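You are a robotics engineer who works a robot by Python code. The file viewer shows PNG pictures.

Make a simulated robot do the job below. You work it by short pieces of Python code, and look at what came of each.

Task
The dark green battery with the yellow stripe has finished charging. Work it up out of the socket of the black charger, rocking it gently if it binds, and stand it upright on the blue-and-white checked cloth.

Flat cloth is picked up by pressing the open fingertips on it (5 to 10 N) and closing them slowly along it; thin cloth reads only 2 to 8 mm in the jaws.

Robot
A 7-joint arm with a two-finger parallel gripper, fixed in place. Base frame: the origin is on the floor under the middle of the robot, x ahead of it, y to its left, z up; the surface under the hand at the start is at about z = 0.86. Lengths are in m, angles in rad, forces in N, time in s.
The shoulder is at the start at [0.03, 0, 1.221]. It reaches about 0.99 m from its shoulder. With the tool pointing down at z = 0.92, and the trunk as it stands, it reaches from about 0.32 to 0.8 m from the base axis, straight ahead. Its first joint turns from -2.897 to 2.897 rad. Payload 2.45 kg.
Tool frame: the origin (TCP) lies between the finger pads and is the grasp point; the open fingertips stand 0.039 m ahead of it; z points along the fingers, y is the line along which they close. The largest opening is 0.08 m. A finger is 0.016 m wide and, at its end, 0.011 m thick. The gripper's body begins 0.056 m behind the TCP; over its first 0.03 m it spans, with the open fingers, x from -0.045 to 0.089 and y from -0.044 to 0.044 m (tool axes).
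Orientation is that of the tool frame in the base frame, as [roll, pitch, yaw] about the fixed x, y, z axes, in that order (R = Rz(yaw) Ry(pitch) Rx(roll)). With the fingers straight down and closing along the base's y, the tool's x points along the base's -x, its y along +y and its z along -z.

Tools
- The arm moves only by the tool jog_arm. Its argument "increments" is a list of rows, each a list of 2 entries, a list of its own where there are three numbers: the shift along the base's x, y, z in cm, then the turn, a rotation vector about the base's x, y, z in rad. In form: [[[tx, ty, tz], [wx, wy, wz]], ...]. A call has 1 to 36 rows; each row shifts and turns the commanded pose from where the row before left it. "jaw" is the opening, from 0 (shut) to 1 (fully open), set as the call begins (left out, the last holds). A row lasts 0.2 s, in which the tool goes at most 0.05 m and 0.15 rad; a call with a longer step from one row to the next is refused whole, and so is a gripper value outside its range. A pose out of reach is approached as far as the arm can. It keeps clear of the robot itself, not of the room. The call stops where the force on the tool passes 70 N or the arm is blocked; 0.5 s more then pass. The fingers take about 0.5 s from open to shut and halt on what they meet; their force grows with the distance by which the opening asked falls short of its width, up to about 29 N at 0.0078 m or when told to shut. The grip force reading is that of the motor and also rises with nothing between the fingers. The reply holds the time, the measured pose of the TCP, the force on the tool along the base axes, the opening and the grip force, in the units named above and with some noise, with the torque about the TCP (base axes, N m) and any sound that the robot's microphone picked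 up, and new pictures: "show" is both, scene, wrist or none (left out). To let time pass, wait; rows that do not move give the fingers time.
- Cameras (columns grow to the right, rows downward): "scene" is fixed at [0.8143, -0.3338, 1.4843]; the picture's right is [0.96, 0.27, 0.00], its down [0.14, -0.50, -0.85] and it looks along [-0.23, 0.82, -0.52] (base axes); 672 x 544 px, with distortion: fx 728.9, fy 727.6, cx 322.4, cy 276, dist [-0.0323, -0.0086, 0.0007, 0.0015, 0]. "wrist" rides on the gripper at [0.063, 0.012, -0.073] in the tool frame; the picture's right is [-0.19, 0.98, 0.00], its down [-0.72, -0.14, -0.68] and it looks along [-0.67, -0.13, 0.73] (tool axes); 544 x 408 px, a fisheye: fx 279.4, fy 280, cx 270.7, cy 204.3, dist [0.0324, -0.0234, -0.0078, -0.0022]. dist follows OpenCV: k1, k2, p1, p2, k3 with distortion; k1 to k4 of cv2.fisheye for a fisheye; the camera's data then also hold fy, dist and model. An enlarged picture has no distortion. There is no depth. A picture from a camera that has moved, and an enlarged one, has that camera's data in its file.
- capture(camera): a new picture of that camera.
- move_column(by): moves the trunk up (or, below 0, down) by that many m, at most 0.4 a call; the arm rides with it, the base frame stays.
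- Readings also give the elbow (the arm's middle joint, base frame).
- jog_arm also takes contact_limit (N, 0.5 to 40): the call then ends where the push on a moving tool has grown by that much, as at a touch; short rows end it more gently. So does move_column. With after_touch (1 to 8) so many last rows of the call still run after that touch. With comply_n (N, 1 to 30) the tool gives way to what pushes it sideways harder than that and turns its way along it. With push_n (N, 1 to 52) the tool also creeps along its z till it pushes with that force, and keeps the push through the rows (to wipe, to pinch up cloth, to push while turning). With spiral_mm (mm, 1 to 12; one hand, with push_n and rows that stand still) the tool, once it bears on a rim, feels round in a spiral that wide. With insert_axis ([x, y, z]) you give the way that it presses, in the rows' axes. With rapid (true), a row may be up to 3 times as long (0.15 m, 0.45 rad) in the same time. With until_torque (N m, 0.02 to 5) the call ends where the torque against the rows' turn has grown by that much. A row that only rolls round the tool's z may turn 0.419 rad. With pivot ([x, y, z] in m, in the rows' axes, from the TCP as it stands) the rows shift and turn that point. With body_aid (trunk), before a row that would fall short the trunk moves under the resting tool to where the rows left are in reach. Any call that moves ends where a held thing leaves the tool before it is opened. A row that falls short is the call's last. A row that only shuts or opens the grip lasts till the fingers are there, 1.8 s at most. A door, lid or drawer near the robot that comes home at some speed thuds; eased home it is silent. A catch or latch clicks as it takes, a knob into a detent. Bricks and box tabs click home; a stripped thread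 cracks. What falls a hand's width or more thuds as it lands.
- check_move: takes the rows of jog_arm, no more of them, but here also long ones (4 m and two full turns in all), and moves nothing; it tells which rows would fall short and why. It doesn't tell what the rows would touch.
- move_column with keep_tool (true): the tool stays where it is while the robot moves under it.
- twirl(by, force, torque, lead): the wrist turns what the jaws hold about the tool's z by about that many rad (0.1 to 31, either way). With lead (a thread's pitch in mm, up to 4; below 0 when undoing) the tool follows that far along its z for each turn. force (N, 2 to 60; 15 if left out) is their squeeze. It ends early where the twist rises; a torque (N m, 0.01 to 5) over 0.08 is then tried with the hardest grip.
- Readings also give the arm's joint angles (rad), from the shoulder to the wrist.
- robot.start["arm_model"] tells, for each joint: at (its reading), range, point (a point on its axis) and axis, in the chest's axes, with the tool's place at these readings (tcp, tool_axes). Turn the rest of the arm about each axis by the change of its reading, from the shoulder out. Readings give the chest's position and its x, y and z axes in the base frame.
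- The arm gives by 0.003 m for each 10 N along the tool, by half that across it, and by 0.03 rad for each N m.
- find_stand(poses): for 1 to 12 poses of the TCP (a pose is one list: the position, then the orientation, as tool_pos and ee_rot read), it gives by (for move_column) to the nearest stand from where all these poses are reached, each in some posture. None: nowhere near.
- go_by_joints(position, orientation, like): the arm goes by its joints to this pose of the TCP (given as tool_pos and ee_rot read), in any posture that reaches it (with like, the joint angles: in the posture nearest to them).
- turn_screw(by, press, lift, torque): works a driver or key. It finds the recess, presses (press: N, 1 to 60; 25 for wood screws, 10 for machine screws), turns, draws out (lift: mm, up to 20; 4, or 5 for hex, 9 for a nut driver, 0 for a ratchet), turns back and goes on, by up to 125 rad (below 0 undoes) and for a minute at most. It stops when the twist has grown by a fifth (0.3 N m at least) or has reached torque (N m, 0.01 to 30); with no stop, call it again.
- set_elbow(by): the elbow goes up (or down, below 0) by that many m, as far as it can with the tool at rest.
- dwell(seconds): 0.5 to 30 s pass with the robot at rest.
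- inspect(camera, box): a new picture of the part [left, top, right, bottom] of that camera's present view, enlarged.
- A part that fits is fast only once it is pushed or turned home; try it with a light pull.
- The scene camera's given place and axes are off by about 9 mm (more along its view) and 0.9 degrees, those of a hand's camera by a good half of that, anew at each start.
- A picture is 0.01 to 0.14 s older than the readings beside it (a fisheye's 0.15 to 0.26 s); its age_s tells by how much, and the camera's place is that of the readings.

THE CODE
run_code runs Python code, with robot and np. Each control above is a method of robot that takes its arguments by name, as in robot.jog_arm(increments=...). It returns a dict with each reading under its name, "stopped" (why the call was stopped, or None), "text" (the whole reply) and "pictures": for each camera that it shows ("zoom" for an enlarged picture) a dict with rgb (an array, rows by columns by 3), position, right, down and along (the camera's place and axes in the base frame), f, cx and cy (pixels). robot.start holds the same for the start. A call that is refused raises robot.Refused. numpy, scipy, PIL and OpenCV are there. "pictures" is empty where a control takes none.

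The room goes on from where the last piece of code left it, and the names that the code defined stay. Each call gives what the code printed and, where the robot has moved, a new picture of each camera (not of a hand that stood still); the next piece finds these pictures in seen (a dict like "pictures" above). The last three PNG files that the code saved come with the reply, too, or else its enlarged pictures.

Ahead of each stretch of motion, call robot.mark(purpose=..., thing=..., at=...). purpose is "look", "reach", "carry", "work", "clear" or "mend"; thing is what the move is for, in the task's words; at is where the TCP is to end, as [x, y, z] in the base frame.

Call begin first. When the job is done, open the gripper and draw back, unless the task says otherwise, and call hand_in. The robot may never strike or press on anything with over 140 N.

Request:
begin()

```text
The code runs in /workdir/runs/start0.
clock: 0.0
tool_pos: [0.4473, 0.2255, 1.2657]
ee_rot: [-3.141, 0.001, 3.141]
force: [-0.1, 0.7, 0.4]
ft_torque: [-0.01, -0.05, 0.0]
gripper_width: 0.08
grip_force: 0.0
joint angles: [-0.428, 0.213, 0.075, 1.843, -0.017, 1.087, 0.51]
elbow: [0.1412, 0.0547, 1.6092]
trunk travel left (down, up): [-0.25, 0.29]
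chest position: [0.0002, -0.0005, 1.2215]
chest axes: [[1.0, 0.0004, -0.0003], [-0.0004, 1.0, -0.0001], [0.0003, 0.0001, 1.0]]
at 0 s; pictures: scene, wrist
```

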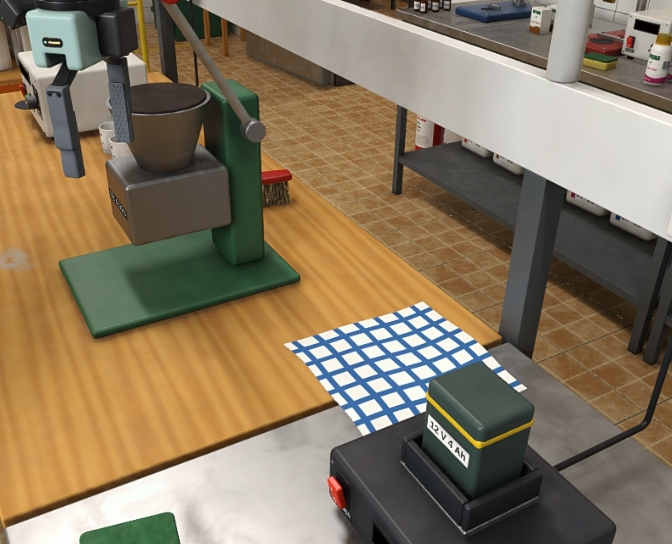

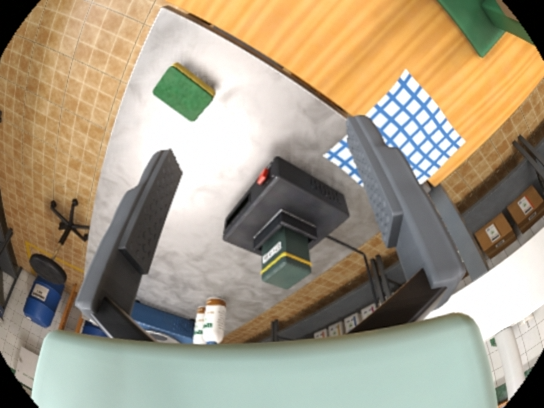

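```python
import cv2
from PIL import Image
s=robot.start
print(s.keys())
for k,v in s.items():
    if k!='pictures': print(k,v)
for c,p in s['pictures'].items():
    print(c,{k:v for k,v in p.items() if k!='rgb'})
r=robot.inspect(camera='scene',box=[320,320,672,544])
print({k:v for k,v in r['pictures']['zoom'].items() if k!='rgb'})
r2=robot.inspect(camera='wrist',box=[200,130,380,310])
print({k:v for k,v in r2['pictures']['zoom'].items() if k!='rgb'})
r3=robot.inspect(camera='scene',box=[260,260,560,470])
```

```text
dict_keys(['stopped', 'text', 'clock', 'tool_pos', 'ee_rot', 'force', 'ft_torque', 'gripper_width', 'grip_force', 'joint angles', 'elbow', 'trunk travel left (down, up)', 'chest position', 'chest axes', 'pictures', 'arm_model'])
stopped None
text clock: 0.0
tool_pos: [0.4473, 0.2255, 1.2657]
ee_rot: [-3.141, 0.001, 3.141]
force: [-0.1, 0.7, 0.4]
ft_torque: [-0.01, -0.05, 0.0]
gripper_width: 0.08
grip_force: 0.0
joint angles: [-0.428, 0.213, 0.075, 1.843, -0.017, 1.087, 0.51]
elbow: [0.1412, 0.0547, 1.6092]
trunk travel left (down, up): [-0.25, 0.29]
chest position: [0.0002, -0.0005, 1.2215]
chest axes: [[1.0, 0.0004, -0.0003], [-0.0004, 1.0, -0.0001], [0.0003, 0.0001, 1.0]]
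clock 0.0
tool_pos [0.4473, 0.2255, 1.2657]
ee_rot [-3.141, 0.001, 3.141]
force [-0.1, 0.7, 0.4]
ft_torque [-0.01, -0.05, 0.0]
gripper_width 0.08
grip_force 0.0
joint angles [-0.428, 0.213, 0.075, 1.843, -0.017, 1.087, 0.51]
elbow [0.1412, 0.0547, 1.6092]
trunk travel left (down, up) [-0.25, 0.29]
chest position [0.0002, -0.0005, 1.2215]
chest axes [[1.0, 0.0004, -0.0003], [-0.0004, 1.0, -0.0001], [0.0003, 0.0001, 1.0]]
arm_model {'at': [-0.42778, 0.21293, 0.07575, 1.8422, -0.01798, 1.08717, 0.50981], 'range': [[-2.86234, 2.86234], [-1.46608, 2.05949], [-2.56563, 2.56563], [0.03491, 2.56563], [-2.86234, 2.86234], [-2.00713, 2.00713], [-3.00197, 3.00197]], 'point': [[0.0297, -0.0001, -0.1728], [0.0297, -0.0001, 0.0003], [0.053, 0.0105, 0.1192], [0.1414, 0.0541, 0.3884], [0.2503, 0.1142, 0.3678], [0.447, 0.2243, 0.2494], [0.4471, 0.2243, 0.1794]], 'axis': [[0.0003, 0.0001, -1.0], [-0.4148, 0.9099, 0.0], [0.192, 0.0875, 0.9775], [-0.4809, 0.8766, 0.0159], [0.7727, 0.4323, -0.4648], [-0.4882, 0.8727, 0.0], [0.0002, 0.0001, -1.0]], 'slides': [False, False, False, False, False, False, False], 'tcp': [0.4471, 0.2243, 0.0458], 'tool_axes': [[-1.0, -0.0002, -0.0002], [-0.0002, 1.0, 0.0001], [0.0002, 0.0001, -1.0]]}
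scene {'position': array([ 0.8143, -0.3338,  1.4843]), 'right': array([0.9634, 0.268 , 0.    ]), 'down': array([ 0.1398, -0.5025, -0.8532]), 'along': array([-0.2287,  0.822 , -0.5215]), 'f': 728.9, 'cx': 322.4, 'cy': 276.0, 'fy': 727.6, 'dist': array([-0.0323, -0.0086,  0.0007,  0.0015,  0.    ]), 'model': 'radial', 'age_s': 0.057}
wrist {'position': array([0.3847, 0.238 , 1.3395]), 'right': array([0.1933, 0.9812, 0.0019]), 'down': array([ 0.718 , -0.1427,  0.6813]), 'along': array([ 0.6687, -0.1303, -0.732 ]), 'f': 279.4, 'cx': 270.7, 'cy': 204.3, 'fy': 280.0, 'dist': array([ 0.0324, -0.0234, -0.0078, -0.0022]), 'model': 'fisheye', 'age_s': 0.21}
{'position': array([ 0.8143, -0.3338,  1.4843]), 'right': array([0.9634, 0.268 , 0.    ]), 'down': array([ 0.1398, -0.5025, -0.8532]), 'along': array([-0.2287,  0.822 , -0.5215]), 'f': 1377.1, 'cx': 4.7, 'cy': -2.4, 'age_s': 0.057}
{'position': array([0.3847, 0.238 , 1.3395]), 'right': array([0.1933, 0.9812, 0.0019]), 'down': array([ 0.718 , -0.1427,  0.6813]), 'along': array([ 0.6687, -0.1303, -0.732 ]), 'f': 775.3, 'cx': 209.5, 'cy': 221.2, 'age_s': 0.21}
at 0 s; pictures: 002_zoom.png, 003_zoom.png, 004_zoom.png
```

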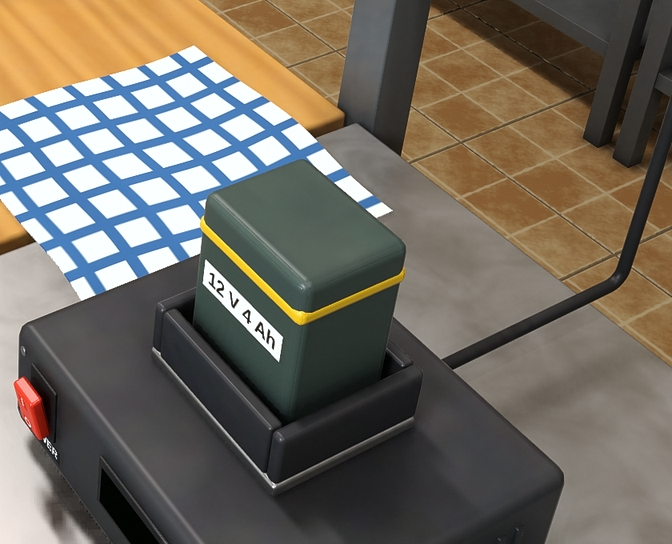

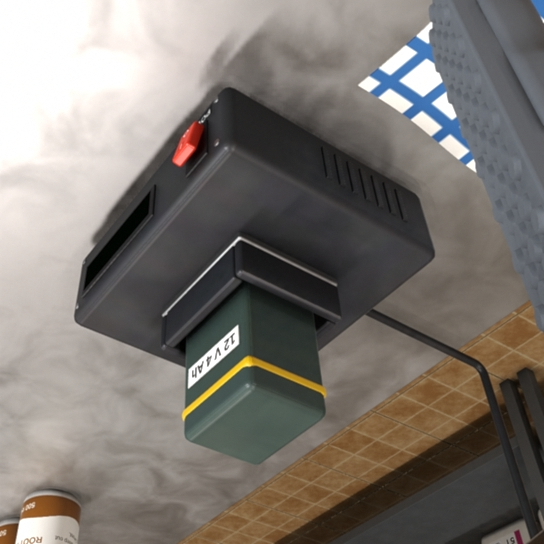

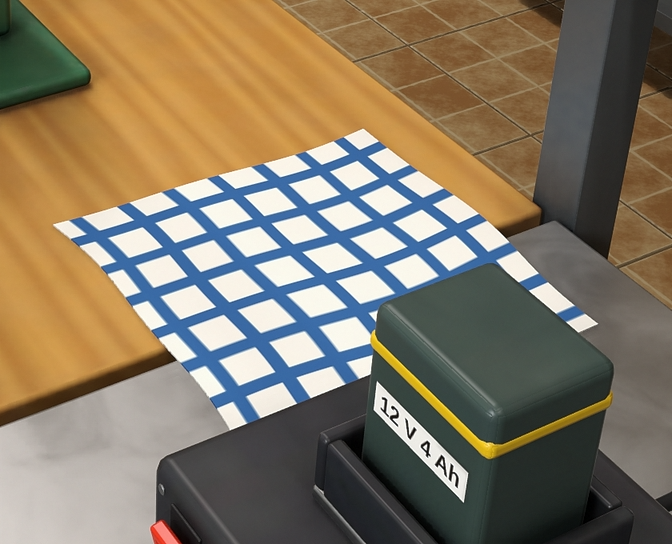

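```python
np.set_printoptions(precision=4,suppress=True)
Z1=r['pictures']['zoom'];Z2=r2['pictures']['zoom'];Z3=r3['pictures']['zoom']
S=s['pictures']['scene'];W=s['pictures']['wrist']
def ray(p,u,v):
    fx=p['f'];fy=p.get('fy',fx)
    K=np.array([[fx,0,p['cx']],[0,fy,p['cy']],[0,0,1.]])
    pt=np.array([[[u,v]]],float)
    m=p.get('model')
    if m=='fisheye': x,y=cv2.fisheye.undistortPoints(pt,K,np.array(p['dist']))[0,0]
    elif m=='radial': x,y=cv2.undistortPoints(pt,K,np.array(p['dist']))[0,0]
    else: x,y=(u-p['cx'])/fx,(v-p['cy'])/fy
    d=x*np.array(p['right'])+y*np.array(p['down'])+np.array(p['along'])
    return np.array(p['position']),d/np.linalg.norm(d)
def tri(*rs):
    A=np.zeros((3,3));b=np.zeros(3)
    for o,d in rs:
        M=np.eye(3)-np.outer(d,d);A+=M;b+=M@o
    x=np.linalg.solve(A,b)
    return x,[round(float(np.linalg.norm(np.cross(x-o,d))),4) for o,d in rs]
def onz(p,u,v,z):
    o,d=ray(p,u,v);return o+d*(z-o[2])/d[2]
def proj(p,X):
    X=np.array(X,float)-p['position'];c=np.array([X@p['right'],X@p['down'],X@p['along']])
    fx=p['f'];fy=p.get('fy',fx)
    K=np.array([[fx,0,p['cx']],[0,fy,p['cy']],[0,0,1.]])
    m=p.get('model')
    if m=='fisheye': return cv2.fisheye.projectPoints(c.reshape(1,1,3),np.zeros(3),np.zeros(3),K,np.array(p['dist']))[0].ravel()
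    return cv2.projectPoints(c.reshape(1,1,3),np.zeros(3),np.zeros(3),K,np.array(p.get('dist',np.zeros(5))))[0].ravel()
print('stripe front',tri(ray(Z1,301,319),ray(Z2,183,415)))
print('stripe left',tri(ray(Z1,201,225),ray(Z2,249,360)))
print('sock front',tri(ray(Z1,273,490),ray(Z2,163,316)))
print('sock left',tri(ray(Z1,153,350),ray(Z2,241,237)))
print('switch',tri(ray(Z1,30,405),ray(Z2,187,145)))
print('cloth a',tri(ray(S,284,344),ray(W,406,68)))
print('cloth b',tri(ray(S,422,301),ray(W,466,142)))
print('cloth c',tri(ray(S,527,388),ray(W,411,190)))
r4=robot.inspect(camera='wrist',box=[310,50,480,220])
r5=robot.inspect(camera='scene',box=[400,345,560,535])
```

```text
stripe front (array([0.8222, 0.1329, 1.0455]), [0.002, 0.002])
stripe left (array([0.7704, 0.1855, 1.045 ]), [0.003, 0.003])
sock front (array([0.8221, 0.1142, 0.9551]), [0.0033, 0.0033])
sock left (array([0.752 , 0.1864, 0.9546]), [0.0029, 0.0029])
switch (array([0.6923, 0.1612, 0.9219]), [0.0021, 0.0021])
cloth a (array([0.5395, 0.4542, 0.8629]), [0.0014, 0.0014])
cloth b (array([0.7119, 0.6168, 0.8661]), [0.0038, 0.0038])
cloth c (array([0.8824, 0.5164, 0.8126]), [0.0049, 0.0049])
at 0 s; pictures: 005_zoom.png, 006_zoom.png
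```

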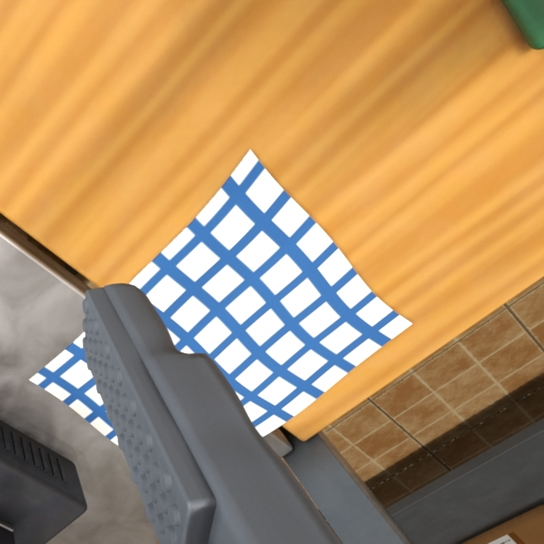

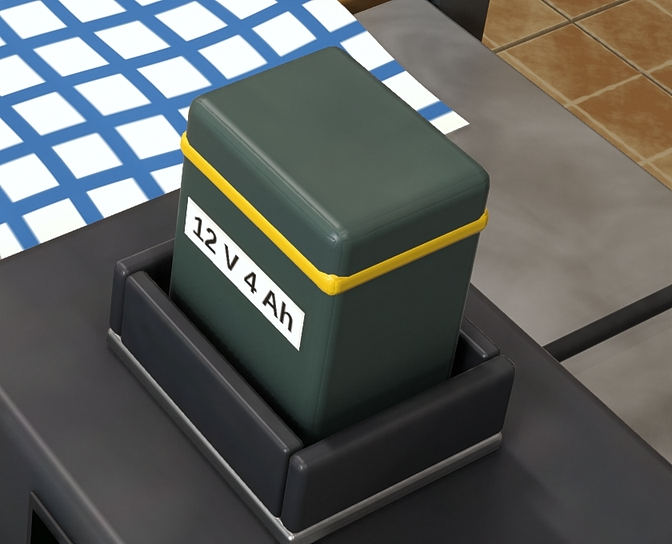

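```python
Z4=r4['pictures']['zoom'];Z5=r5['pictures']['zoom']
zs=1.0452
for n,uv in dict(left=(181,141),front=(333,286),right=(488,218)).items(): print('stripe',n,onz(Z5,*uv,zs))
for n,uv in dict(a=(183,415),b=(249,360),c=(326,392)).items(): print('w stripe',n,onz(Z2,*uv,zs))
for n,uv in dict(left=(109,343),front=(290,541),right=(502,443)).items(): print('sock',n,onz(Z5,*uv,.955))
for n,uv in dict(a=(163,316),b=(241,237),c=(338,284)).items(): print('w sock',n,onz(Z2,*uv,.955))
print('top front',tri(ray(Z5,340,236),ray(Z2,186,434)))
print('top left',tri(ray(Z5,197,102),ray(Z2,250,385)))
print('top right',tri(ray(Z5,488,178),ray(Z2,258,463)))
print('top back',tri(ray(Z5,334,47),ray(Z2,324,414)))
print('cloth a',tri(ray(Z3,53,224),ray(Z4,250,149)))
print('cloth b',tri(ray(Z3,363,128),ray(Z4,412,323)))
for n,uv in dict(a=(53,224),b=(363,128),c=(598,323),e=(228,428),seamL=(165,347),seamL2=(0,411),woodcorner=(541,208),steelcorner=(556,221)).items(): print('cloth',n,onz(Z3,*uv,.862))
for n,uv in dict(a=(250,149),b=(412,323),d=(28,379),seam=(0,213),seam2=(88,283),woodc=(300,440)).items(): print('w cloth',n,onz(Z4,*uv,.862))
```

```text
stripe left [0.7685 0.1833 1.0452]
stripe front [0.8214 0.1309 1.0452]
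stripe right [0.8646 0.1729 1.0452]
w stripe a [0.8256 0.1335 1.0452]
w stripe b [0.7741 0.1869 1.0452]
w stripe c [0.8178 0.2308 1.0452]
sock left [0.7511 0.1781 0.955 ]
sock front [0.82   0.1116 0.955 ]
sock right [0.8824 0.1691 0.955 ]
w sock a [0.8261 0.1156 0.955 ]
w sock b [0.7548 0.188  0.955 ]
w sock c [0.816  0.2498 0.955 ]
top front (array([0.8218, 0.136 , 1.0614]), [0.001, 0.001])
top left (array([0.7732, 0.1857, 1.0624]), [0.002, 0.002])
top right (array([0.8639, 0.1762, 1.0615]), [0.003, 0.003])
top back (array([0.8127, 0.2265, 1.0624]), [0.0024, 0.0024])
cloth a (array([0.54  , 0.4524, 0.8649]), [0.002, 0.002])
cloth b (array([0.7121, 0.6177, 0.8646]), [0.0029, 0.0029])
cloth a [0.5379 0.4537 0.862 ]
cloth b [0.7108 0.6169 0.862 ]
cloth c [0.8756 0.4475 0.862 ]
cloth e [0.6862 0.3047 0.862 ]
cloth seamL [0.6366 0.3591 0.862 ]
cloth seamL2 [0.5631 0.284  0.862 ]
cloth woodcorner [0.836  0.5545 0.862 ]
cloth steelcorner [0.8462 0.5428 0.862 ]
w cloth a [0.5425 0.4554 0.862 ]
w cloth b [0.7167 0.623  0.862 ]
w cloth d [0.709  0.2835 0.862 ]
w cloth seam [0.5518 0.2722 0.862 ]
w cloth seam2 [0.6229 0.3397 0.862 ]
w cloth woodc [0.8396 0.5576 0.862 ]
at 0 s; pictures: none, as the robot has not moved
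```

```python
from scipy.spatial.transform import Rotation as Rot
print('collar top front',tri(ray(Z5,296,456),ray(Z2,163,345)))
print('collar top left',tri(ray(Z5,120,266),ray(Z2,238,274)))
for n,uv in dict(a=(60,262),b=(95,333),c=(300,276)).items(): print('press base',n,onz(S,*uv,.872))
print('col foot',onz(S,232,266,.872),onz(S,264,258,.872))
def Rtool(az,th):
    # az: heading of the lean, th: lean from vertical
    h=np.array([np.cos(az),np.sin(az),0]);z=np.sin(th)*h+np.array([0,0,-np.cos(th)])
    y=np.array([-np.sin(az),np.cos(az),0]);x=np.cross(y,z)
    return np.c_[x,y,z]
def Rof(e): return Rot.from_euler('xyz',e).as_matrix()
def rows_to(p0,R0,p1,R1,n):
    dp=(np.array(p1)-np.array(p0))*100/n; w=Rot.from_matrix(R1@R0.T).as_rotvec()/n
    return [[dp.tolist(),w.tolist()] for _ in range(n)]
p0=np.array(s['tool_pos']);R0=Rof(s['ee_rot'])
B=np.array([0.8185,0.181,1.031])
for th in (0,25,30,35,40,45):
    Rg=Rtool(np.radians(-45),np.radians(th))
    pre=B-0.10*Rg[:,2]
    rows=rows_to(p0,R0,pre,Rg,4)+rows_to(pre,Rg,B,Rg,2)+rows_to(B,Rg,B+[0,0,.08],Rg,2)
    print(th,robot.check_move(increments=rows)['text'])
```

```text
collar top front (array([0.8188, 0.1178, 0.9875]), [0.0013, 0.0013])
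collar top left (array([0.7535, 0.1837, 0.9884]), [0.0021, 0.0021])
press base a [0.1105 0.5572 0.872 ]
press base b [0.2736 0.3929 0.872 ]
press base c [0.511  0.6217 0.872 ]
col foot [0.3936 0.6219 0.872 ] [0.4357 0.661  0.872 ]
0 would fall short: row 4, 5, 6, 7, 8 (row 4: the arm is stretched; short by 0.039 m and 0.07 rad; no clear posture reaches the last pose from here; it does with the tool turned by [0.367, -0.367, 0.0] rad about the base axes; with body_aid the robot looks for a place from which the rows are in reach)
25 every row is in reach
30 every row is in reach
35 every row is in reach
40 every row is in reach
45 every row is in reach
at 0 s; pictures: scene, wrist
```

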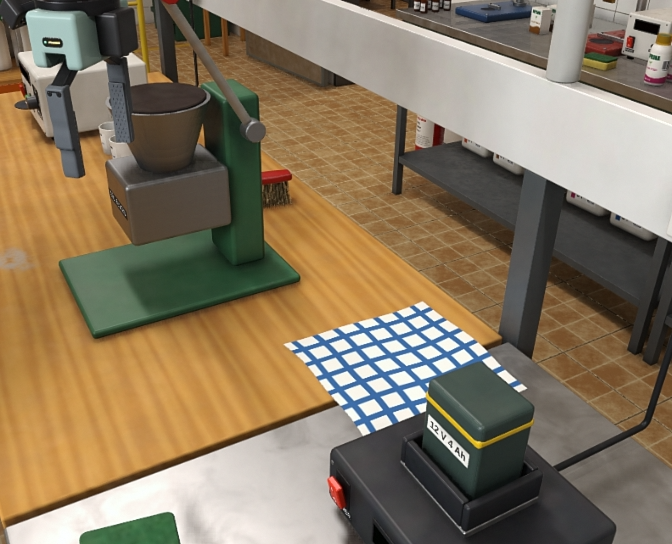

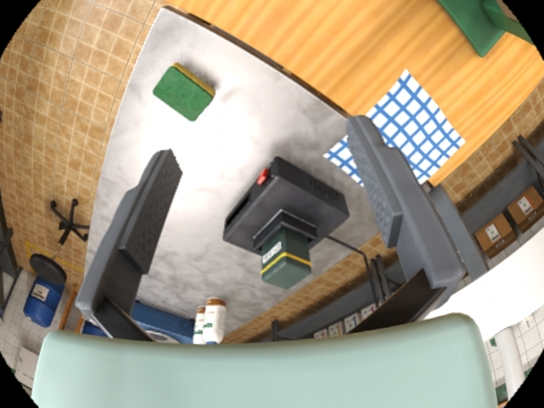

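```python
r6=robot.inspect(camera='scene',box=[0,0,200,200])
r7=robot.inspect(camera='scene',box=[0,0,420,350])
```

```text
at 0 s; pictures: 014_zoom.png, 015_zoom.png
```

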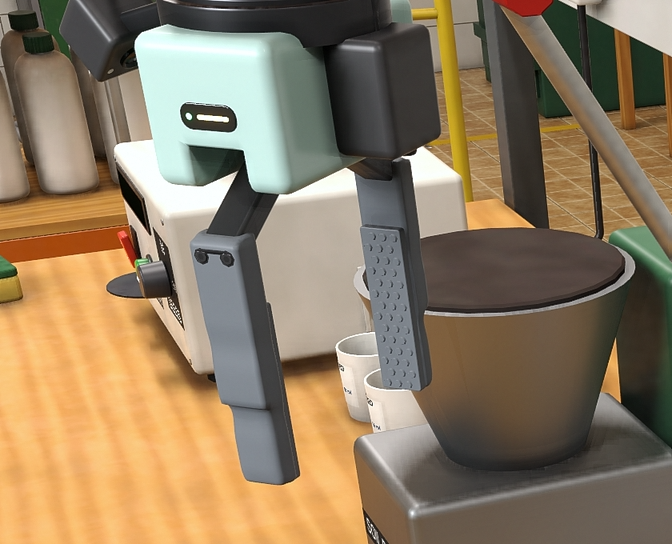

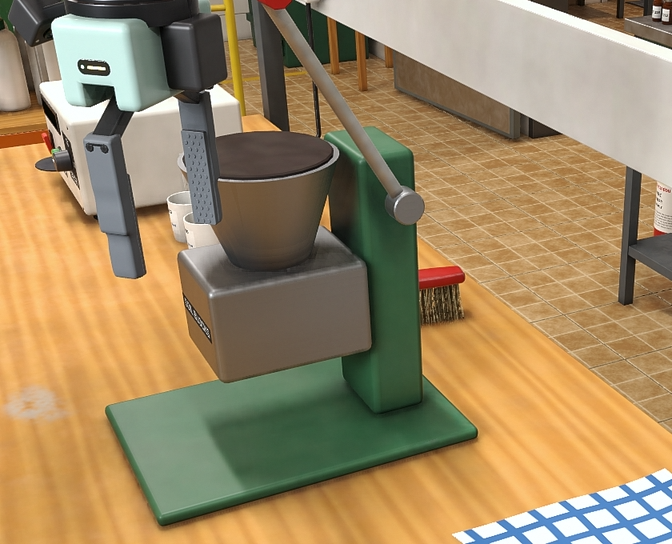

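```python
r8=robot.inspect(camera='wrist',box=[400,200,544,400])
def sz(p,u,v):
    o,d=ray(p,u,v);e=np.array([1,1,0])/2**.5
    return np.array([o@e,o[2]]),np.array([d@e,d[2]])
for uv in [(250,33),(450,133),(670,238)]:
    o,d=sz(S,*uv);print('low edge',o,d/d[0],[ (round(x,2),round(o[1]+d[1]/d[0]*(x-o[0]),3)) for x in (0.8,.85,.9,.95,1.0)])
for uv in [(440,308),(490,278),(540,248)]:
    o,d=sz(W,*uv);print('w edge',o,d/d[0],[ (round(x,2),round(o[1]+d[1]/d[0]*(x-o[0]),3)) for x in (0.8,.85,.9,.95,1.0)])
# press: its side plane
def onplane(p,u,v,n,c):
    o,d=ray(p,u,v);n=np.array(n,float);return o+d*(c-o@n)/(d@n)
n=np.array([-1,1,0.])
for nm,uv,c in [('pivot',(254,130),.21),('knob',(170,0),.21),('box',(135,245),.19),('boxtop',(125,185),.19),('cone',(165,98),.28)]:
    print(nm,onplane(S,*uv,n,c))
```

```text
low edge [0.3398 1.4843] [ 1.     -0.5617] [(0.8, np.float64(1.226)), (0.85, np.float64(1.198)), (0.9, np.float64(1.17)), (0.95, np.float64(1.142)), (1.0, np.float64(1.113))]
low edge [0.3398 1.4843] [ 1.     -0.5676] [(0.8, np.float64(1.223)), (0.85, np.float64(1.195)), (0.9, np.float64(1.166)), (0.95, np.float64(1.138)), (1.0, np.float64(1.11))]
low edge [0.3398 1.4843] [ 1.     -0.5601] [(0.8, np.float64(1.227)), (0.85, np.float64(1.199)), (0.9, np.float64(1.171)), (0.95, np.float64(1.143)), (1.0, np.float64(1.115))]
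w edge [0.4403 1.3395] [ 1.     -0.3693] [(0.8, np.float64(1.207)), (0.85, np.float64(1.188)), (0.9, np.float64(1.17)), (0.95, np.float64(1.151)), (1.0, np.float64(1.133))]
w edge [0.4403 1.3395] [ 1.     -0.3644] [(0.8, np.float64(1.208)), (0.85, np.float64(1.19)), (0.9, np.float64(1.172)), (0.95, np.float64(1.154)), (1.0, np.float64(1.136))]
w edge [0.4403 1.3395] [ 1.     -0.3371] [(0.8, np.float64(1.218)), (0.85, np.float64(1.201)), (0.9, np.float64(1.185)), (0.95, np.float64(1.168)), (1.0, np.float64(1.151))]
pivot [0.4353 0.6453 1.1027]
knob [0.3575 0.5675 1.3005]
box [0.3001 0.4901 0.9683]
boxtop [0.2992 0.4892 1.0645]
cone [0.3183 0.5983 1.1568]
at 0 s; pictures: 016_zoom.png
```

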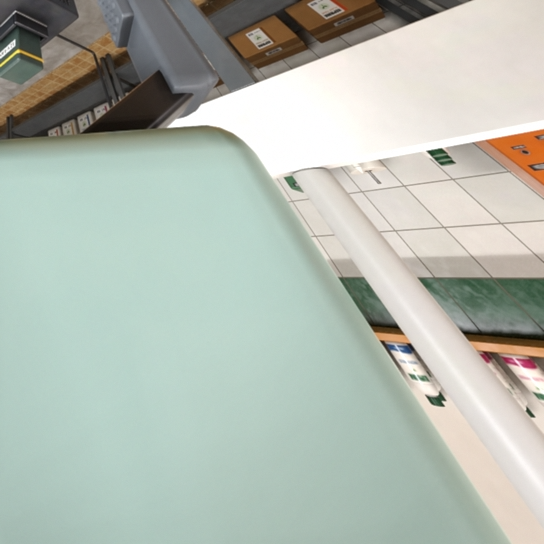

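```python
def ease(n):
    t=np.linspace(0,1,n+1);return (1-np.cos(np.pi*t))/2
def path(p0,R0,p1,R1,n):
    e=np.diff(ease(n));dp=(np.array(p1)-np.array(p0))*100;w=Rot.from_matrix(R1@R0.T).as_rotvec()
    return [[(dp*k).tolist(),(w*k).tolist()] for k in e]
Rg=Rtool(np.radians(-45),np.radians(35))
C=np.array([0.8185,0.181])
G=np.array([C[0]-0.0035,C[1]+0.0035,1.038])
pre=G-0.10*Rg[:,2]
robot.mark(purpose='reach',thing='dark green battery with the yellow stripe',at=G.tolist())
m=robot.jog_arm(increments=path(p0,R0,pre,Rg,14),jaw=1.0)
print(pre,m['text'])
cmd_p,cmd_R=pre.copy(),Rg.copy()
```

```text
[0.7744 0.2251 1.1199] clock: 4.0
tool_pos: [0.7747, 0.2243, 1.1197]
ee_rot: [-3.142, 0.609, 2.36]
force: [0.2, -0.3, -0.3]
ft_torque: [0.02, 0.0, -0.01]
gripper_width: 0.08
grip_force: 0.0
joint angles: [-0.576, 1.052, -0.333, 0.937, -0.337, 0.979, 1.382]
elbow: [0.3491, 0.1915, 1.388]
joints allow a turn about the tool's z of: [1.92, -4.712]
trunk travel left (down, up): [-0.25, 0.29]
chest position: [0.0006, -0.0004, 1.2215]
chest axes: [[1.0, 0.0, -0.0004], [0.0, 1.0, -0.0001], [0.0004, 0.0001, 1.0]]
at 4 s; pictures: scene, wrist
```

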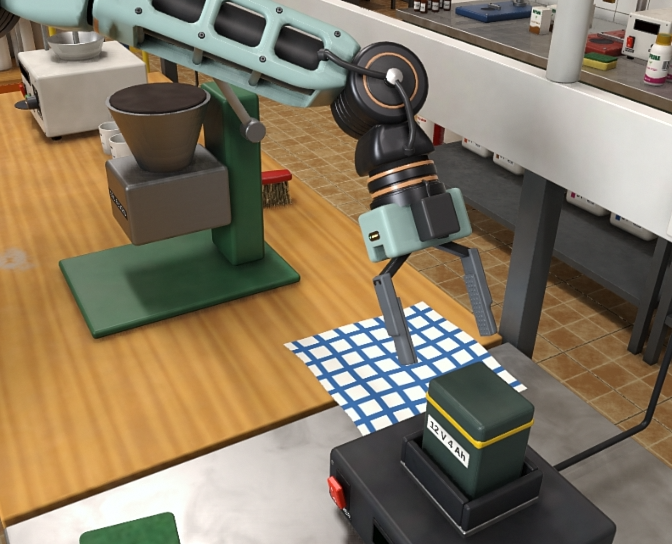

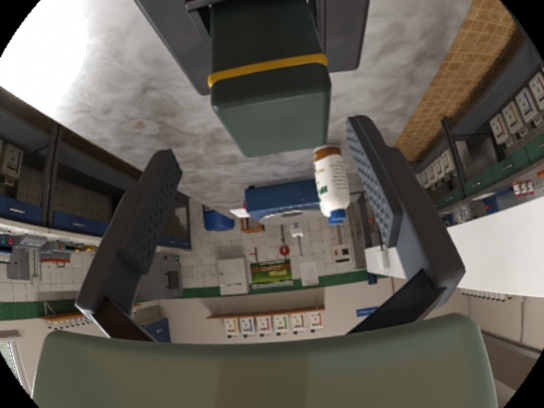

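```python
a=robot.inspect(camera='wrist',box=[140,0,400,200]);A=a['pictures']['zoom']
b=robot.inspect(camera='scene',box=[350,250,570,470]);Bz=b['pictures']['zoom']
pm=np.array(m['tool_pos']);Rm=Rof(m['ee_rot'])
for nm,P in (('wrist',A),('scene',Bz)):
    print(nm,P['rgb'].shape,P['f'],P['cx'],P['cy'])
    for sy in (-1,1):
        for sx in (-1,1):
            print(sx,sy,proj(P,pm+Rm@np.array([sx*.008,sy*.04,.039])))
```

```text
wrist (544, 544, 3) 436.4 273.6 488.7
-1 -1 [151.6973 435.2168]
1 -1 [130.6834 390.9834]
-1 1 [412.197  391.4482]
1 1 [413.2863 339.1656]
scene (544, 672, 3) 1791.0 -3.4 64.3
-1 -1 [253.6194 267.4459]
1 -1 [229.9283 268.0443]
-1 1 [427.0218 201.6815]
1 1 [400.818  203.6482]
at 4 s; pictures: 019_zoom.png, 020_zoom.png
```

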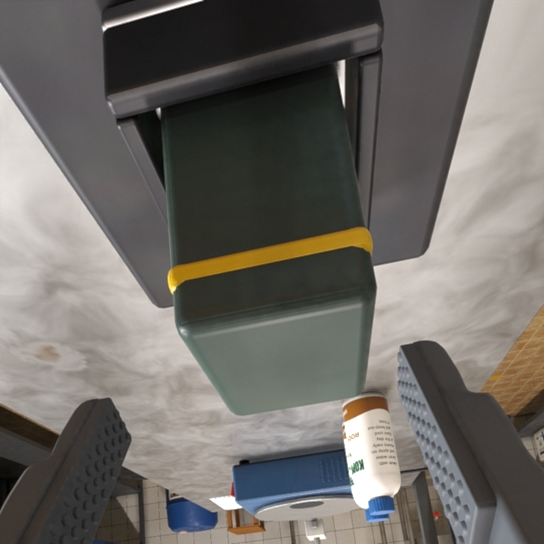

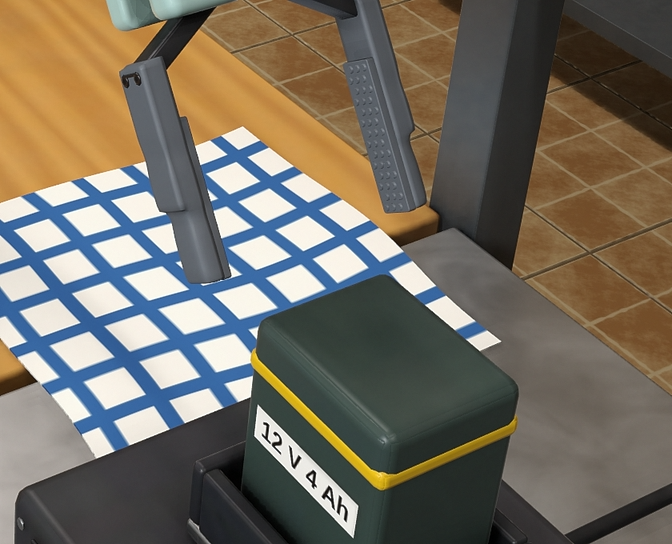

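```python
a1=robot.inspect(camera='wrist',box=[120,130,220,230]);A1=a1['pictures']['zoom']
a2=robot.inspect(camera='wrist',box=[320,100,420,200]);A2=a2['pictures']['zoom']
b1=robot.inspect(camera='scene',box=[385,270,510,375]);B1=b1['pictures']['zoom']
```

```text
at 4 s; pictures: 021_zoom.png, 022_zoom.png, 023_zoom.png
```

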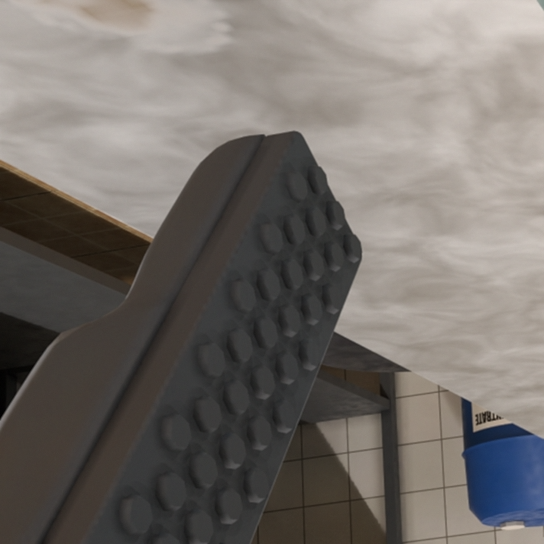

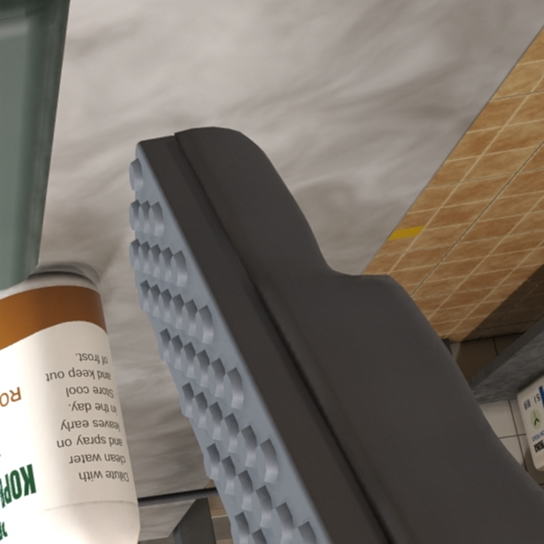

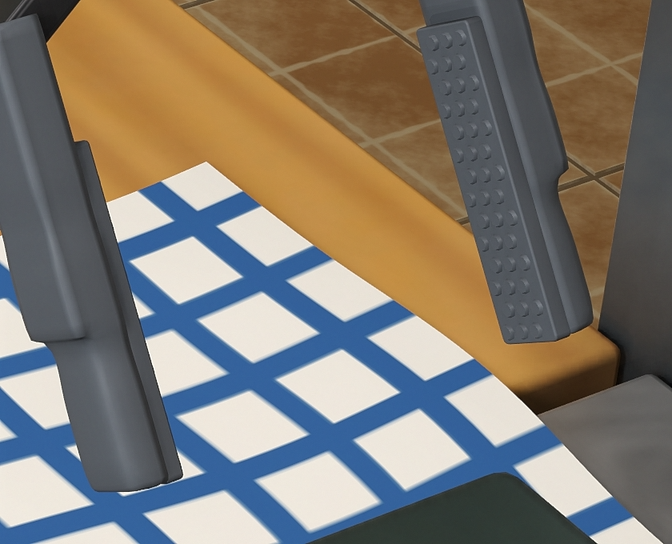

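```python
from scipy.optimize import least_squares
Z6=r6['pictures']['zoom']
def adj(P,x):
    Rc=np.c_[P['right'],P['down'],P['along']]
    R2=Rc@Rot.from_rotvec(x[3:6]).as_matrix()
    Q={k:v for k,v in P.items() if k!='rgb'};Q['position']=np.array(P['position'])+Rc@x[:3]
    Q['right'],Q['down'],Q['along']=R2.T
    return Q
def bat(x,sx,sy,z,gw=0):
    cx,cy,yaw,L,Wd=x[:5]
    h=np.array([np.cos(yaw),np.sin(yaw)]);k=np.array([-h[1],h[0]])
    return np.r_[np.array([cx,cy])+sx*(L/2+gw)*h+sy*(Wd/2+gw)*k,z]
# h = lean heading (-45deg), k = closing axis (+45deg)
tips=[(A1,'w',pm,Rm,1,-1,(299,132)),(A1,'w',pm,Rm,-1,-1,(360,250)),(A2,'w',pm,Rm,1,1,(138,142)),
      (B1,'s',pm,Rm,-1,1,(544,341)),(B1,'s',pm,Rm,1,1,(504,343)),(B1,'s',pm,Rm,-1,-1,(183,476)),
      (Z6,'s',p0,R0,-1,1,(418,390)),(Z6,'s',p0,R0,1,1,(385,387)),(Z6,'s',p0,R0,-1,-1,(299,477))]
stripe=[(Z5,'s',-1,-1,(182,142)),(Z5,'s',1,-1,(333,286)),(Z5,'s',1,1,(487,219)),
        (Z2,'w',1,-1,(183,415)),(Z2,'w',-1,-1,(249,360)),(Z2,'w',-1,1,(326,392)),
        (A,'w',-1,-1,(170,278)),(A,'w',-1,1,(370,237))]
top=[(Z5,'s',1,-1,(340,236)),(Z5,'s',-1,-1,(197,102)),(Z5,'s',1,1,(486,178)),(Z5,'s',-1,1,(334,47)),
     (Z2,'w',1,1,(258,463)),(Z2,'w',-1,-1,(250,385)),(A,'w',1,-1,(236,414)),(A,'w',1,1,(364,394)),(A,'w',-1,-1,(184,330)),(A,'w',-1,1,(370,292))]
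pairs=[((Z3,(53,224)),(Z4,(250,149))),((Z3,(363,128)),(Z4,(412,323))),((Z1,(273,490)),(Z2,(163,316))),((Z1,(153,350)),(Z2,(241,237)))]
def res(x):
    cs={'s':x[:6],'w':x[6:12]};bx=x[12:17];zs_,zt,gw,hg,tl,hw=x[17:23];o=[]
    for P,c,p,R,sx,sy,uv in tips:
        o+=list((proj(adj(P,cs[c]),p+R@np.array([sx*hw,sy*hg,tl]))-uv)/P['f']/(0.004 if c=='w' else 0.0012))
    for P,c,sx,sy,uv in stripe:
        o+=list((proj(adj(P,cs[c]),bat(bx,sx,sy,zs_))-uv)/P['f']/(0.006 if P is A else 0.002))
    for P,c,sx,sy,uv in top:
        o+=list((proj(adj(P,cs[c]),bat(bx,sx,sy,zt,gw))-uv)/P['f']/(0.01 if P is A else 0.003))
    for i,((Pa,ua),(Pb,ub)) in enumerate(pairs):
        X=x[23+3*i:26+3*i]
        o+=list((proj(adj(Pa,cs['s']),X)-ua)/Pa['f']/0.002)+list((proj(adj(Pb,cs['w']),X)-ub)/Pb['f']/0.003)
    o+=list(x[:3]/.007)+list(x[3:6]/.011)+list(x[6:9]/.004)+list(x[9:12]/.007)
    o+=[(hg-.0405)/.001,(tl-.039)/.001,(hw-.0075)/.0007,(x[25]-x[28])/.002]
    return np.array(o)
x0=np.r_[np.zeros(12),.8185,.181,-np.pi/4,.074,.06,1.045,1.062,-.002,.04,.039,.008,.54,.452,.865,.712,.618,.865,.822,.114,.955,.752,.186,.955]
f=least_squares(res,x0,x_scale=0.01)
x=f.x;sd=np.sqrt(np.diag(np.linalg.inv(f.jac.T@f.jac)))
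print('scene',x[:6],'wrist',x[6:12]);print('bat',x[12:17],np.degrees(x[14]),sd[12:17]);print(x[17:23],sd[17:23]);print(x[23:].reshape(-1,3));print(f.cost,np.round(f.fun,1))
XS,XW=x[:6],x[6:12]
```

```text
scene [ 0.0029 -0.0033 -0.0061 -0.0004  0.0039 -0.0101] wrist [ 0.0048 -0.0017  0.0021 -0.002   0.0007 -0.    ]
bat [ 0.824   0.187  -0.7866  0.0755  0.0623] -45.06731264958996 [0.0007 0.0008 0.009  0.001  0.0008]
[ 1.0433  1.0605 -0.0021  0.0406  0.0388  0.0071] [0.0011 0.0011 0.0005 0.0004 0.0009 0.0003]
[[0.544  0.4595 0.8611]
 [0.7178 0.627  0.8612]
 [0.829  0.1194 0.9512]
 [0.7579 0.1923 0.9511]]
5.392334837362069 [ 0.2  0.2 -0.  -0.3 -0.1 -0.1  1.2 -0.2 -0.5  0.  -0.4  0.   0.1  0.5
 -0.5  0.   0.1 -0.5 -0.  -0.1 -0.4  0.4 -0.1 -0.1  0.2  0.6 -0.1 -0.3
  0.1 -0.1  0.3  0.2 -0.1 -0.2 -0.1  0.4 -0.2  0.1 -0.  -0.5  0.3  0.3
 -0.   0.2  0.3  0.2  0.2 -0.1 -0.6 -0.3 -0.2 -0.1  0.3  0.2 -0.1  0.
  0.   0.  -0.1  0.2  0.1  0.1  0.3 -0.3 -0.4 -0.4  0.3 -0.2 -0.3 -0.3
  0.4 -0.5 -0.9 -0.   0.4 -0.9  1.2 -0.4  0.5 -0.3  0.1 -0.   0.1 -0.2
 -0.6 -0. ]
at 4 s; pictures: none, as the robot has not moved
```

```python
C=x[12:14].copy()
G=np.array([C[0]-0.0035,C[1]+0.0035,1.036])
robot.mark(purpose='reach',thing='dark green battery with the yellow stripe',at=G.tolist())
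d=G-cmd_p; lat=(d@Rg[:,1])*Rg[:,1]; rest=d-lat
n=8;e=np.diff(ease(n));el=np.r_[np.diff(ease(4)),np.zeros(4)]
rows=[[((rest*e[i]+lat*el[i])*100).tolist(),[0,0,0]] for i in range(n)]
m=robot.jog_arm(increments=rows)
print(m['text']);cmd_p=G.copy()
Z=[[0,0,0],[0,0,0]]
if m['stopped'] is None and np.linalg.norm(m['force'])<3:
    m=robot.jog_arm(increments=[Z]*5,jaw=0.0)
    print(m['text'])
```

```text
clock: 6.8
tool_pos: [0.8191, 0.1912, 1.0359]
ee_rot: [3.14, 0.609, 2.36]
force: [0.4, 0.1, -1.0]
ft_torque: [0.01, 0.02, 0.02]
gripper_width: 0.08
grip_force: 0.1
joint angles: [-0.475, 1.264, -0.318, 0.721, -0.316, 0.955, 1.349]
elbow: [0.3923, 0.1724, 1.3065]
joints allow a turn about the tool's z of: [1.92, -4.538]
trunk travel left (down, up): [-0.25, 0.29]
chest position: [0.0003, -0.0004, 1.2215]
chest axes: [[1.0, 0.0002, -0.0003], [-0.0002, 1.0, -0.0002], [0.0003, 0.0002, 1.0]]
clock: 8.4
tool_pos: [0.8187, 0.1913, 1.0363]
ee_rot: [-3.142, 0.609, 2.36]
force: [1.3, 0.7, 1.9]
mean force: [0.58, 0.21, 1.04]
ft_torque: [0.03, 0.09, 0.03]
gripper_width: 0.0639
grip_force: 29.3
joint angles: [-0.475, 1.264, -0.318, 0.723, -0.316, 0.956, 1.349]
elbow: [0.3904, 0.1719, 1.307]
joints allow a turn about the tool's z of: [1.92, -4.538]
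trunk travel left (down, up): [-0.25, 0.29]
chest position: [0.0003, -0.0004, 1.2215]
chest axes: [[1.0, 0.0002, -0.0003], [-0.0002, 1.0, -0.0001], [0.0003, 0.0001, 1.0]]
at 8 s; pictures: scene, wrist
```

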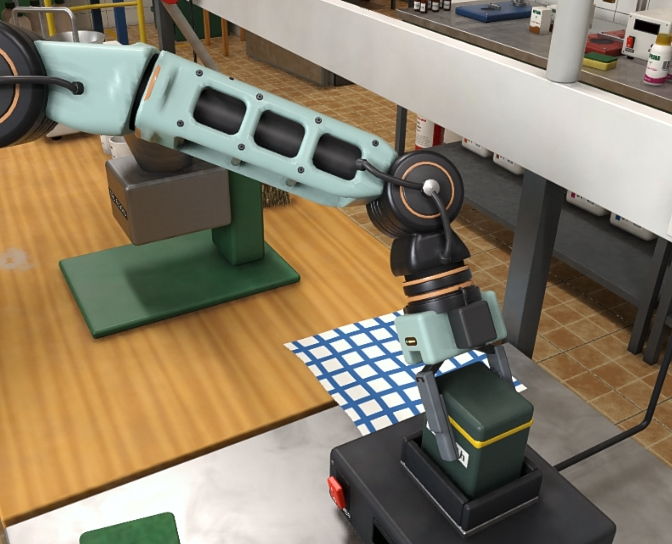

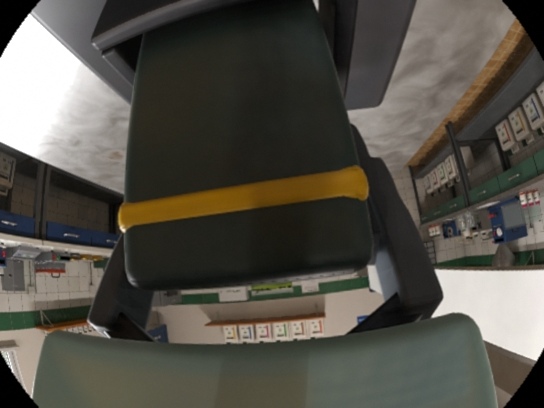

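```python
box=[320,330,640,544]
ref=robot.inspect(camera='scene',box=box)['pictures']['zoom']
def brief(m): print(m['clock'],m['tool_pos'],m['ee_rot'],'F',m['force'],m.get('mean force'),'T',m['ft_torque'],'w',m['gripper_width'],m['grip_force'],m['stopped'])
robot.mark(purpose='work',thing='dark green battery with the yellow stripe',at=(G+[0,0,.07]).tolist())
m=robot.jog_arm(increments=[[[0,0,.15],[0,0,0]]]*8,contact_limit=13)
print(m['text'])
now=robot.inspect(camera='scene',box=box)['pictures']['zoom']
```

```text
clock: 10.4
tool_pos: [0.8221, 0.19, 1.0476]
ee_rot: [-3.142, 0.607, 2.36]
force: [-0.1, 0.4, -6.3]
ft_torque: [-0.02, -0.01, 0.0]
gripper_width: 0.0639
grip_force: 29.0
joint angles: [-0.471, 1.251, -0.316, 0.714, -0.312, 0.972, 1.335]
elbow: [0.3898, 0.1687, 1.3124]
joints allow a turn about the tool's z of: [1.92, -4.538]
trunk travel left (down, up): [-0.25, 0.29]
chest position: [0.0012, 0.0009, 1.2209]
chest axes: [[1.0, 0.0002, -0.0008], [-0.0002, 1.0, -0.0002], [0.0008, 0.0002, 1.0]]
at 10 s; pictures: scene, wrist, 027_zoom.png, 029_zoom.png
```

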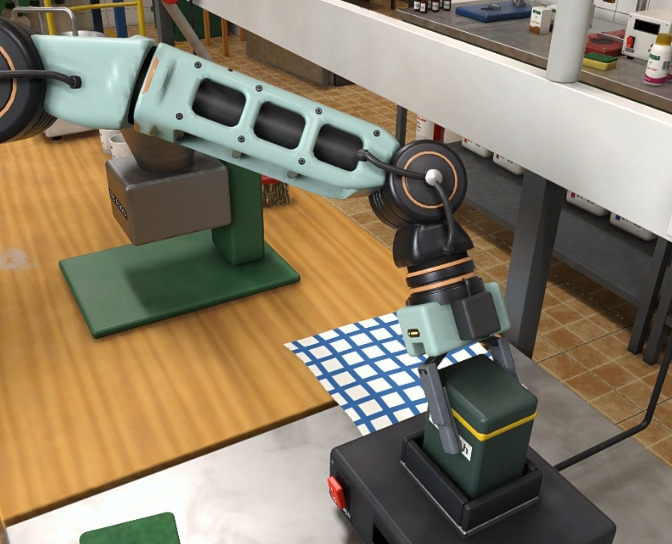

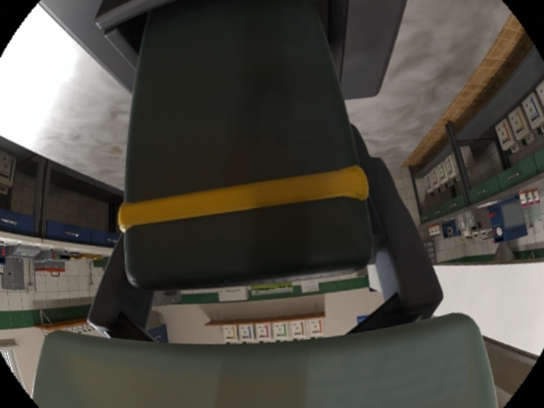

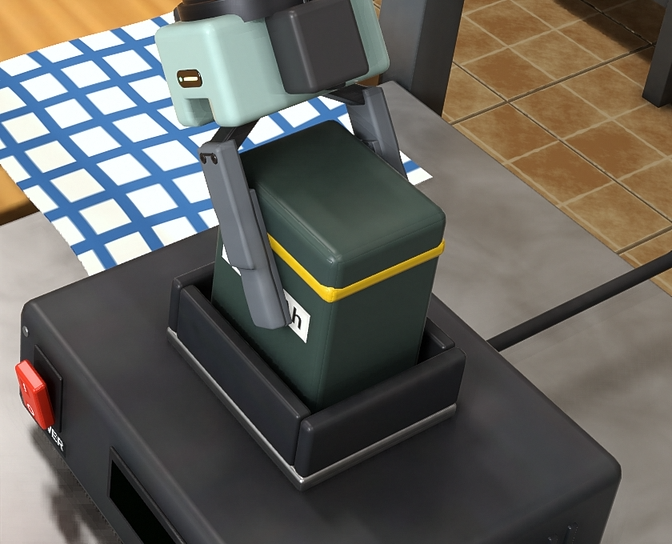

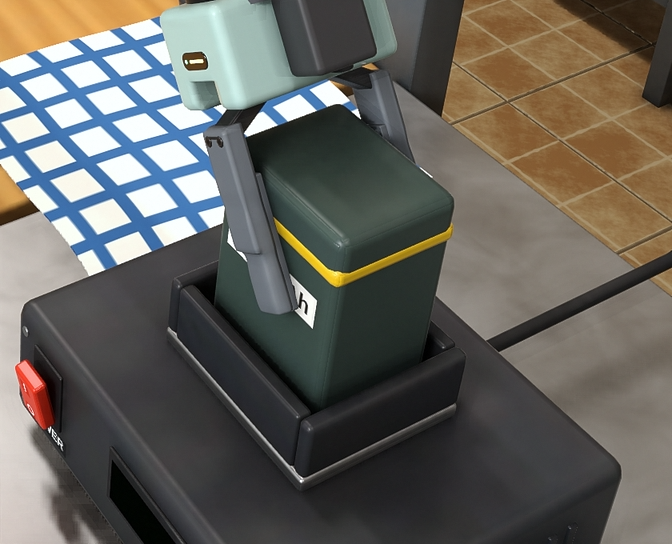

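```python
m=robot.jog_arm(increments=[[[0,0,.4],[0,0,0]]]*13,contact_limit=9)
print(m['text'])
now=robot.inspect(camera='scene',box=[330,280,630,544])['pictures']['zoom']
```

```text
clock: 13.8
tool_pos: [0.821, 0.1888, 1.1019]
ee_rot: [-3.141, 0.606, 2.358]
force: [0.8, 0.6, -5.7]
ft_torque: [0.06, 0.01, -0.04]
gripper_width: 0.0639
grip_force: 28.9
joint angles: [-0.469, 1.183, -0.312, 0.703, -0.307, 1.037, 1.293]
elbow: [0.3849, 0.1675, 1.3413]
joints allow a turn about the tool's z of: [1.92, -4.538]
trunk travel left (down, up): [-0.25, 0.29]
chest position: [0.0009, 0.0008, 1.221]
chest axes: [[1.0, -0.0017, -0.0008], [0.0017, 1.0, -0.0002], [0.0008, 0.0002, 1.0]]
at 14 s; pictures: scene, wrist, 032_zoom.png
```

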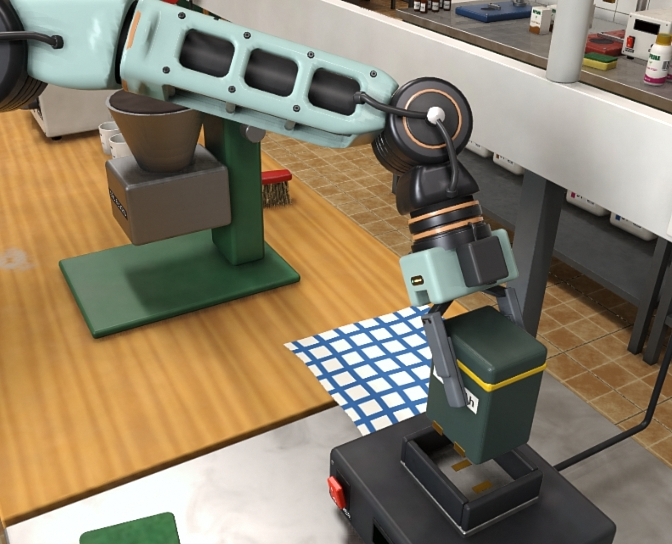

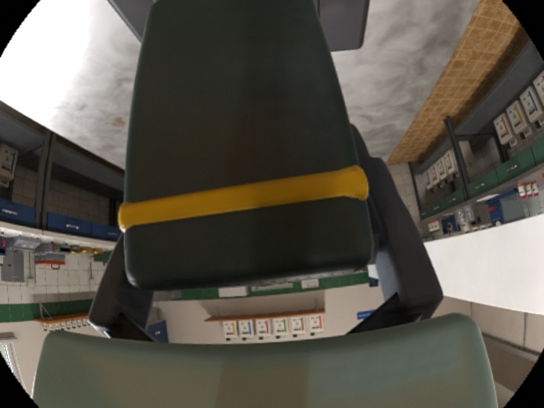

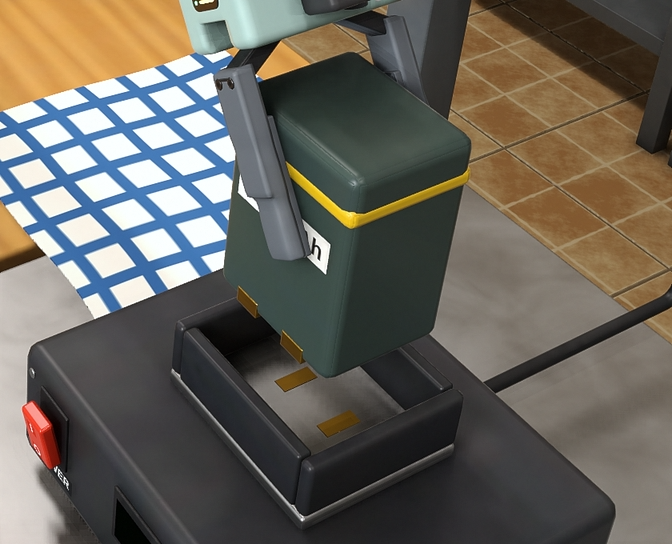

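```python
pc=np.array(m['tool_pos']);Rc=Rof(m['ee_rot'])
N=adj(now,XS)
h=np.array([1,-1,0])/2**.5;k=np.array([1,1,0])/2**.5
cen=np.r_[pc[:2]+[.0045,-.004],0]
for nm,uv in dict(stripe=(353,221),bottom=(329,377),top=(359,180)).items():
    print(nm,onplane(N,*uv,k,cen@k-.030))
for nm,uv in dict(bl=(224,279),br=(432,331)).items():
    print(nm,onplane(N,*uv,k,cen@k+(-.030 if nm=='bl' else .03)))
Z3c=adj(Z3,XS);Z4c=adj(Z4,XW)
cl=np.array([onz(Z3c,53,224,.861),onz(Z3c,363,128,.861),onz(Z3c,598,323,.861),onz(Z4c,28,379,.861)])
print(cl,cl.mean(0),cl@h,cl@k)
print('seam h',[onz(Z3c,*uv,.86)@h for uv in [(165,347),(0,411),(541,208),(556,221)]])
c1=robot.inspect(camera='scene',box=[270,285,450,440])
```

```text
stripe [0.8293 0.1386 1.1074]
bottom [0.8302 0.1376 1.0226]
top [0.829  0.1389 1.1277]
bl [0.7777 0.1902 1.0184]
br [0.8717 0.181  1.0199]
[[0.544  0.4598 0.861 ]
 [0.7179 0.6283 0.861 ]
 [0.8853 0.4586 0.861 ]
 [0.7103 0.2883 0.861 ]] [0.7144 0.4588 0.861 ] [0.0595 0.0633 0.3017 0.2984] [0.7098 0.9519 0.9503 0.7061]
seam h [np.float64(0.19575892404036474), np.float64(0.1979829234726085), np.float64(0.19558094393971312), np.float64(0.21121049486128995)]
at 14 s; pictures: 034_zoom.png
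```

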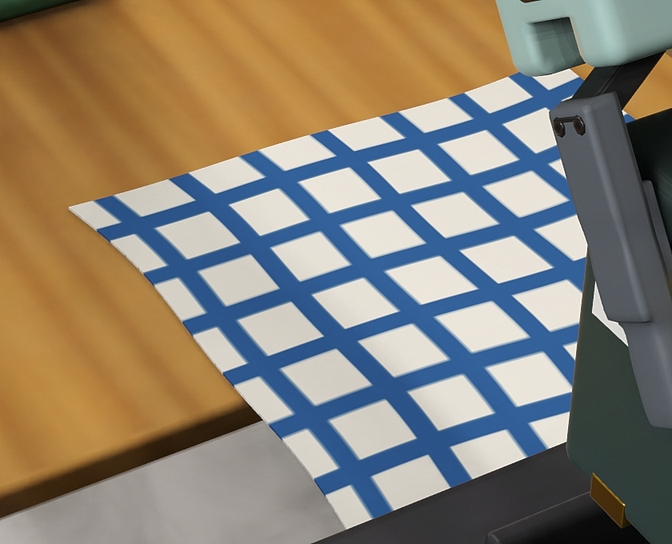

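```python
az=np.radians(-10)
Rp=Rot.from_rotvec([0,0,az+np.pi/4]).as_matrix()@Rc
hb=np.array([np.cos(az),np.sin(az),0])
spot=0.14*h+0.827*k
P1=spot-0.005*hb+[0,0,0.958]
n=19
eh=np.r_[ease(16),np.ones(3)];ev=np.r_[np.zeros(7),ease(12)]
pts=np.array([[*(pc[:2]+(P1-pc)[:2]*eh[i]),pc[2]+(P1[2]-pc[2])*ev[i]] for i in range(n+1)])
w=np.array([0,0,az+np.pi/4])
rows=[[((pts[i+1]-pts[i])*100).tolist(),(w*(eh[i+1]-eh[i])).tolist()] for i in range(n)]
print(np.c_[pts@h,pts[:,2]-.083].round(3).T)
chk=robot.check_move(increments=rows+[[[0,0,-2],[0,0,0]]])['text'];print(spot,chk)
if chk.startswith('every'):
    robot.mark(purpose='carry',thing='dark green battery with the yellow stripe',at=[P1[0],P1[1],0.944])
    m=robot.jog_arm(increments=rows)
    print(m['text'])
    now=robot.inspect(camera='scene',box=[260,200,540,430])['pictures']['zoom']
```

```text
[[0.447 0.444 0.435 0.421 0.401 0.378 0.351 0.322 0.291 0.261 0.232 0.205
  0.181 0.162 0.148 0.139 0.136 0.136 0.136 0.136]
 [1.019 1.019 1.019 1.019 1.019 1.019 1.019 1.019 1.016 1.009 0.998 0.983
  0.966 0.947 0.928 0.911 0.896 0.885 0.877 0.875]]
[0.6838 0.4858 0.    ] every row is in reach
clock: 18.1
tool_pos: [0.6779, 0.4894, 0.956]
ee_rot: [-3.138, 0.606, 2.97]
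force: [-0.8, 0.1, -5.9]
ft_torque: [0.03, 0.02, -0.01]
gripper_width: 0.0639
grip_force: 29.2
joint angles: [-0.862, 1.306, -0.258, 0.852, -0.407, 0.693, 1.285]
elbow: [0.2982, 0.2961, 1.2935]
joints allow a turn about the tool's z of: [2.094, -4.538]
trunk travel left (down, up): [-0.25, 0.29]
chest position: [0.0012, 0.0012, 1.2209]
chest axes: [[1.0, 0.0001, -0.0007], [-0.0001, 1.0, -0.0005], [0.0007, 0.0005, 1.0]]
at 18 s; pictures: scene, wrist, 037_zoom.png
```

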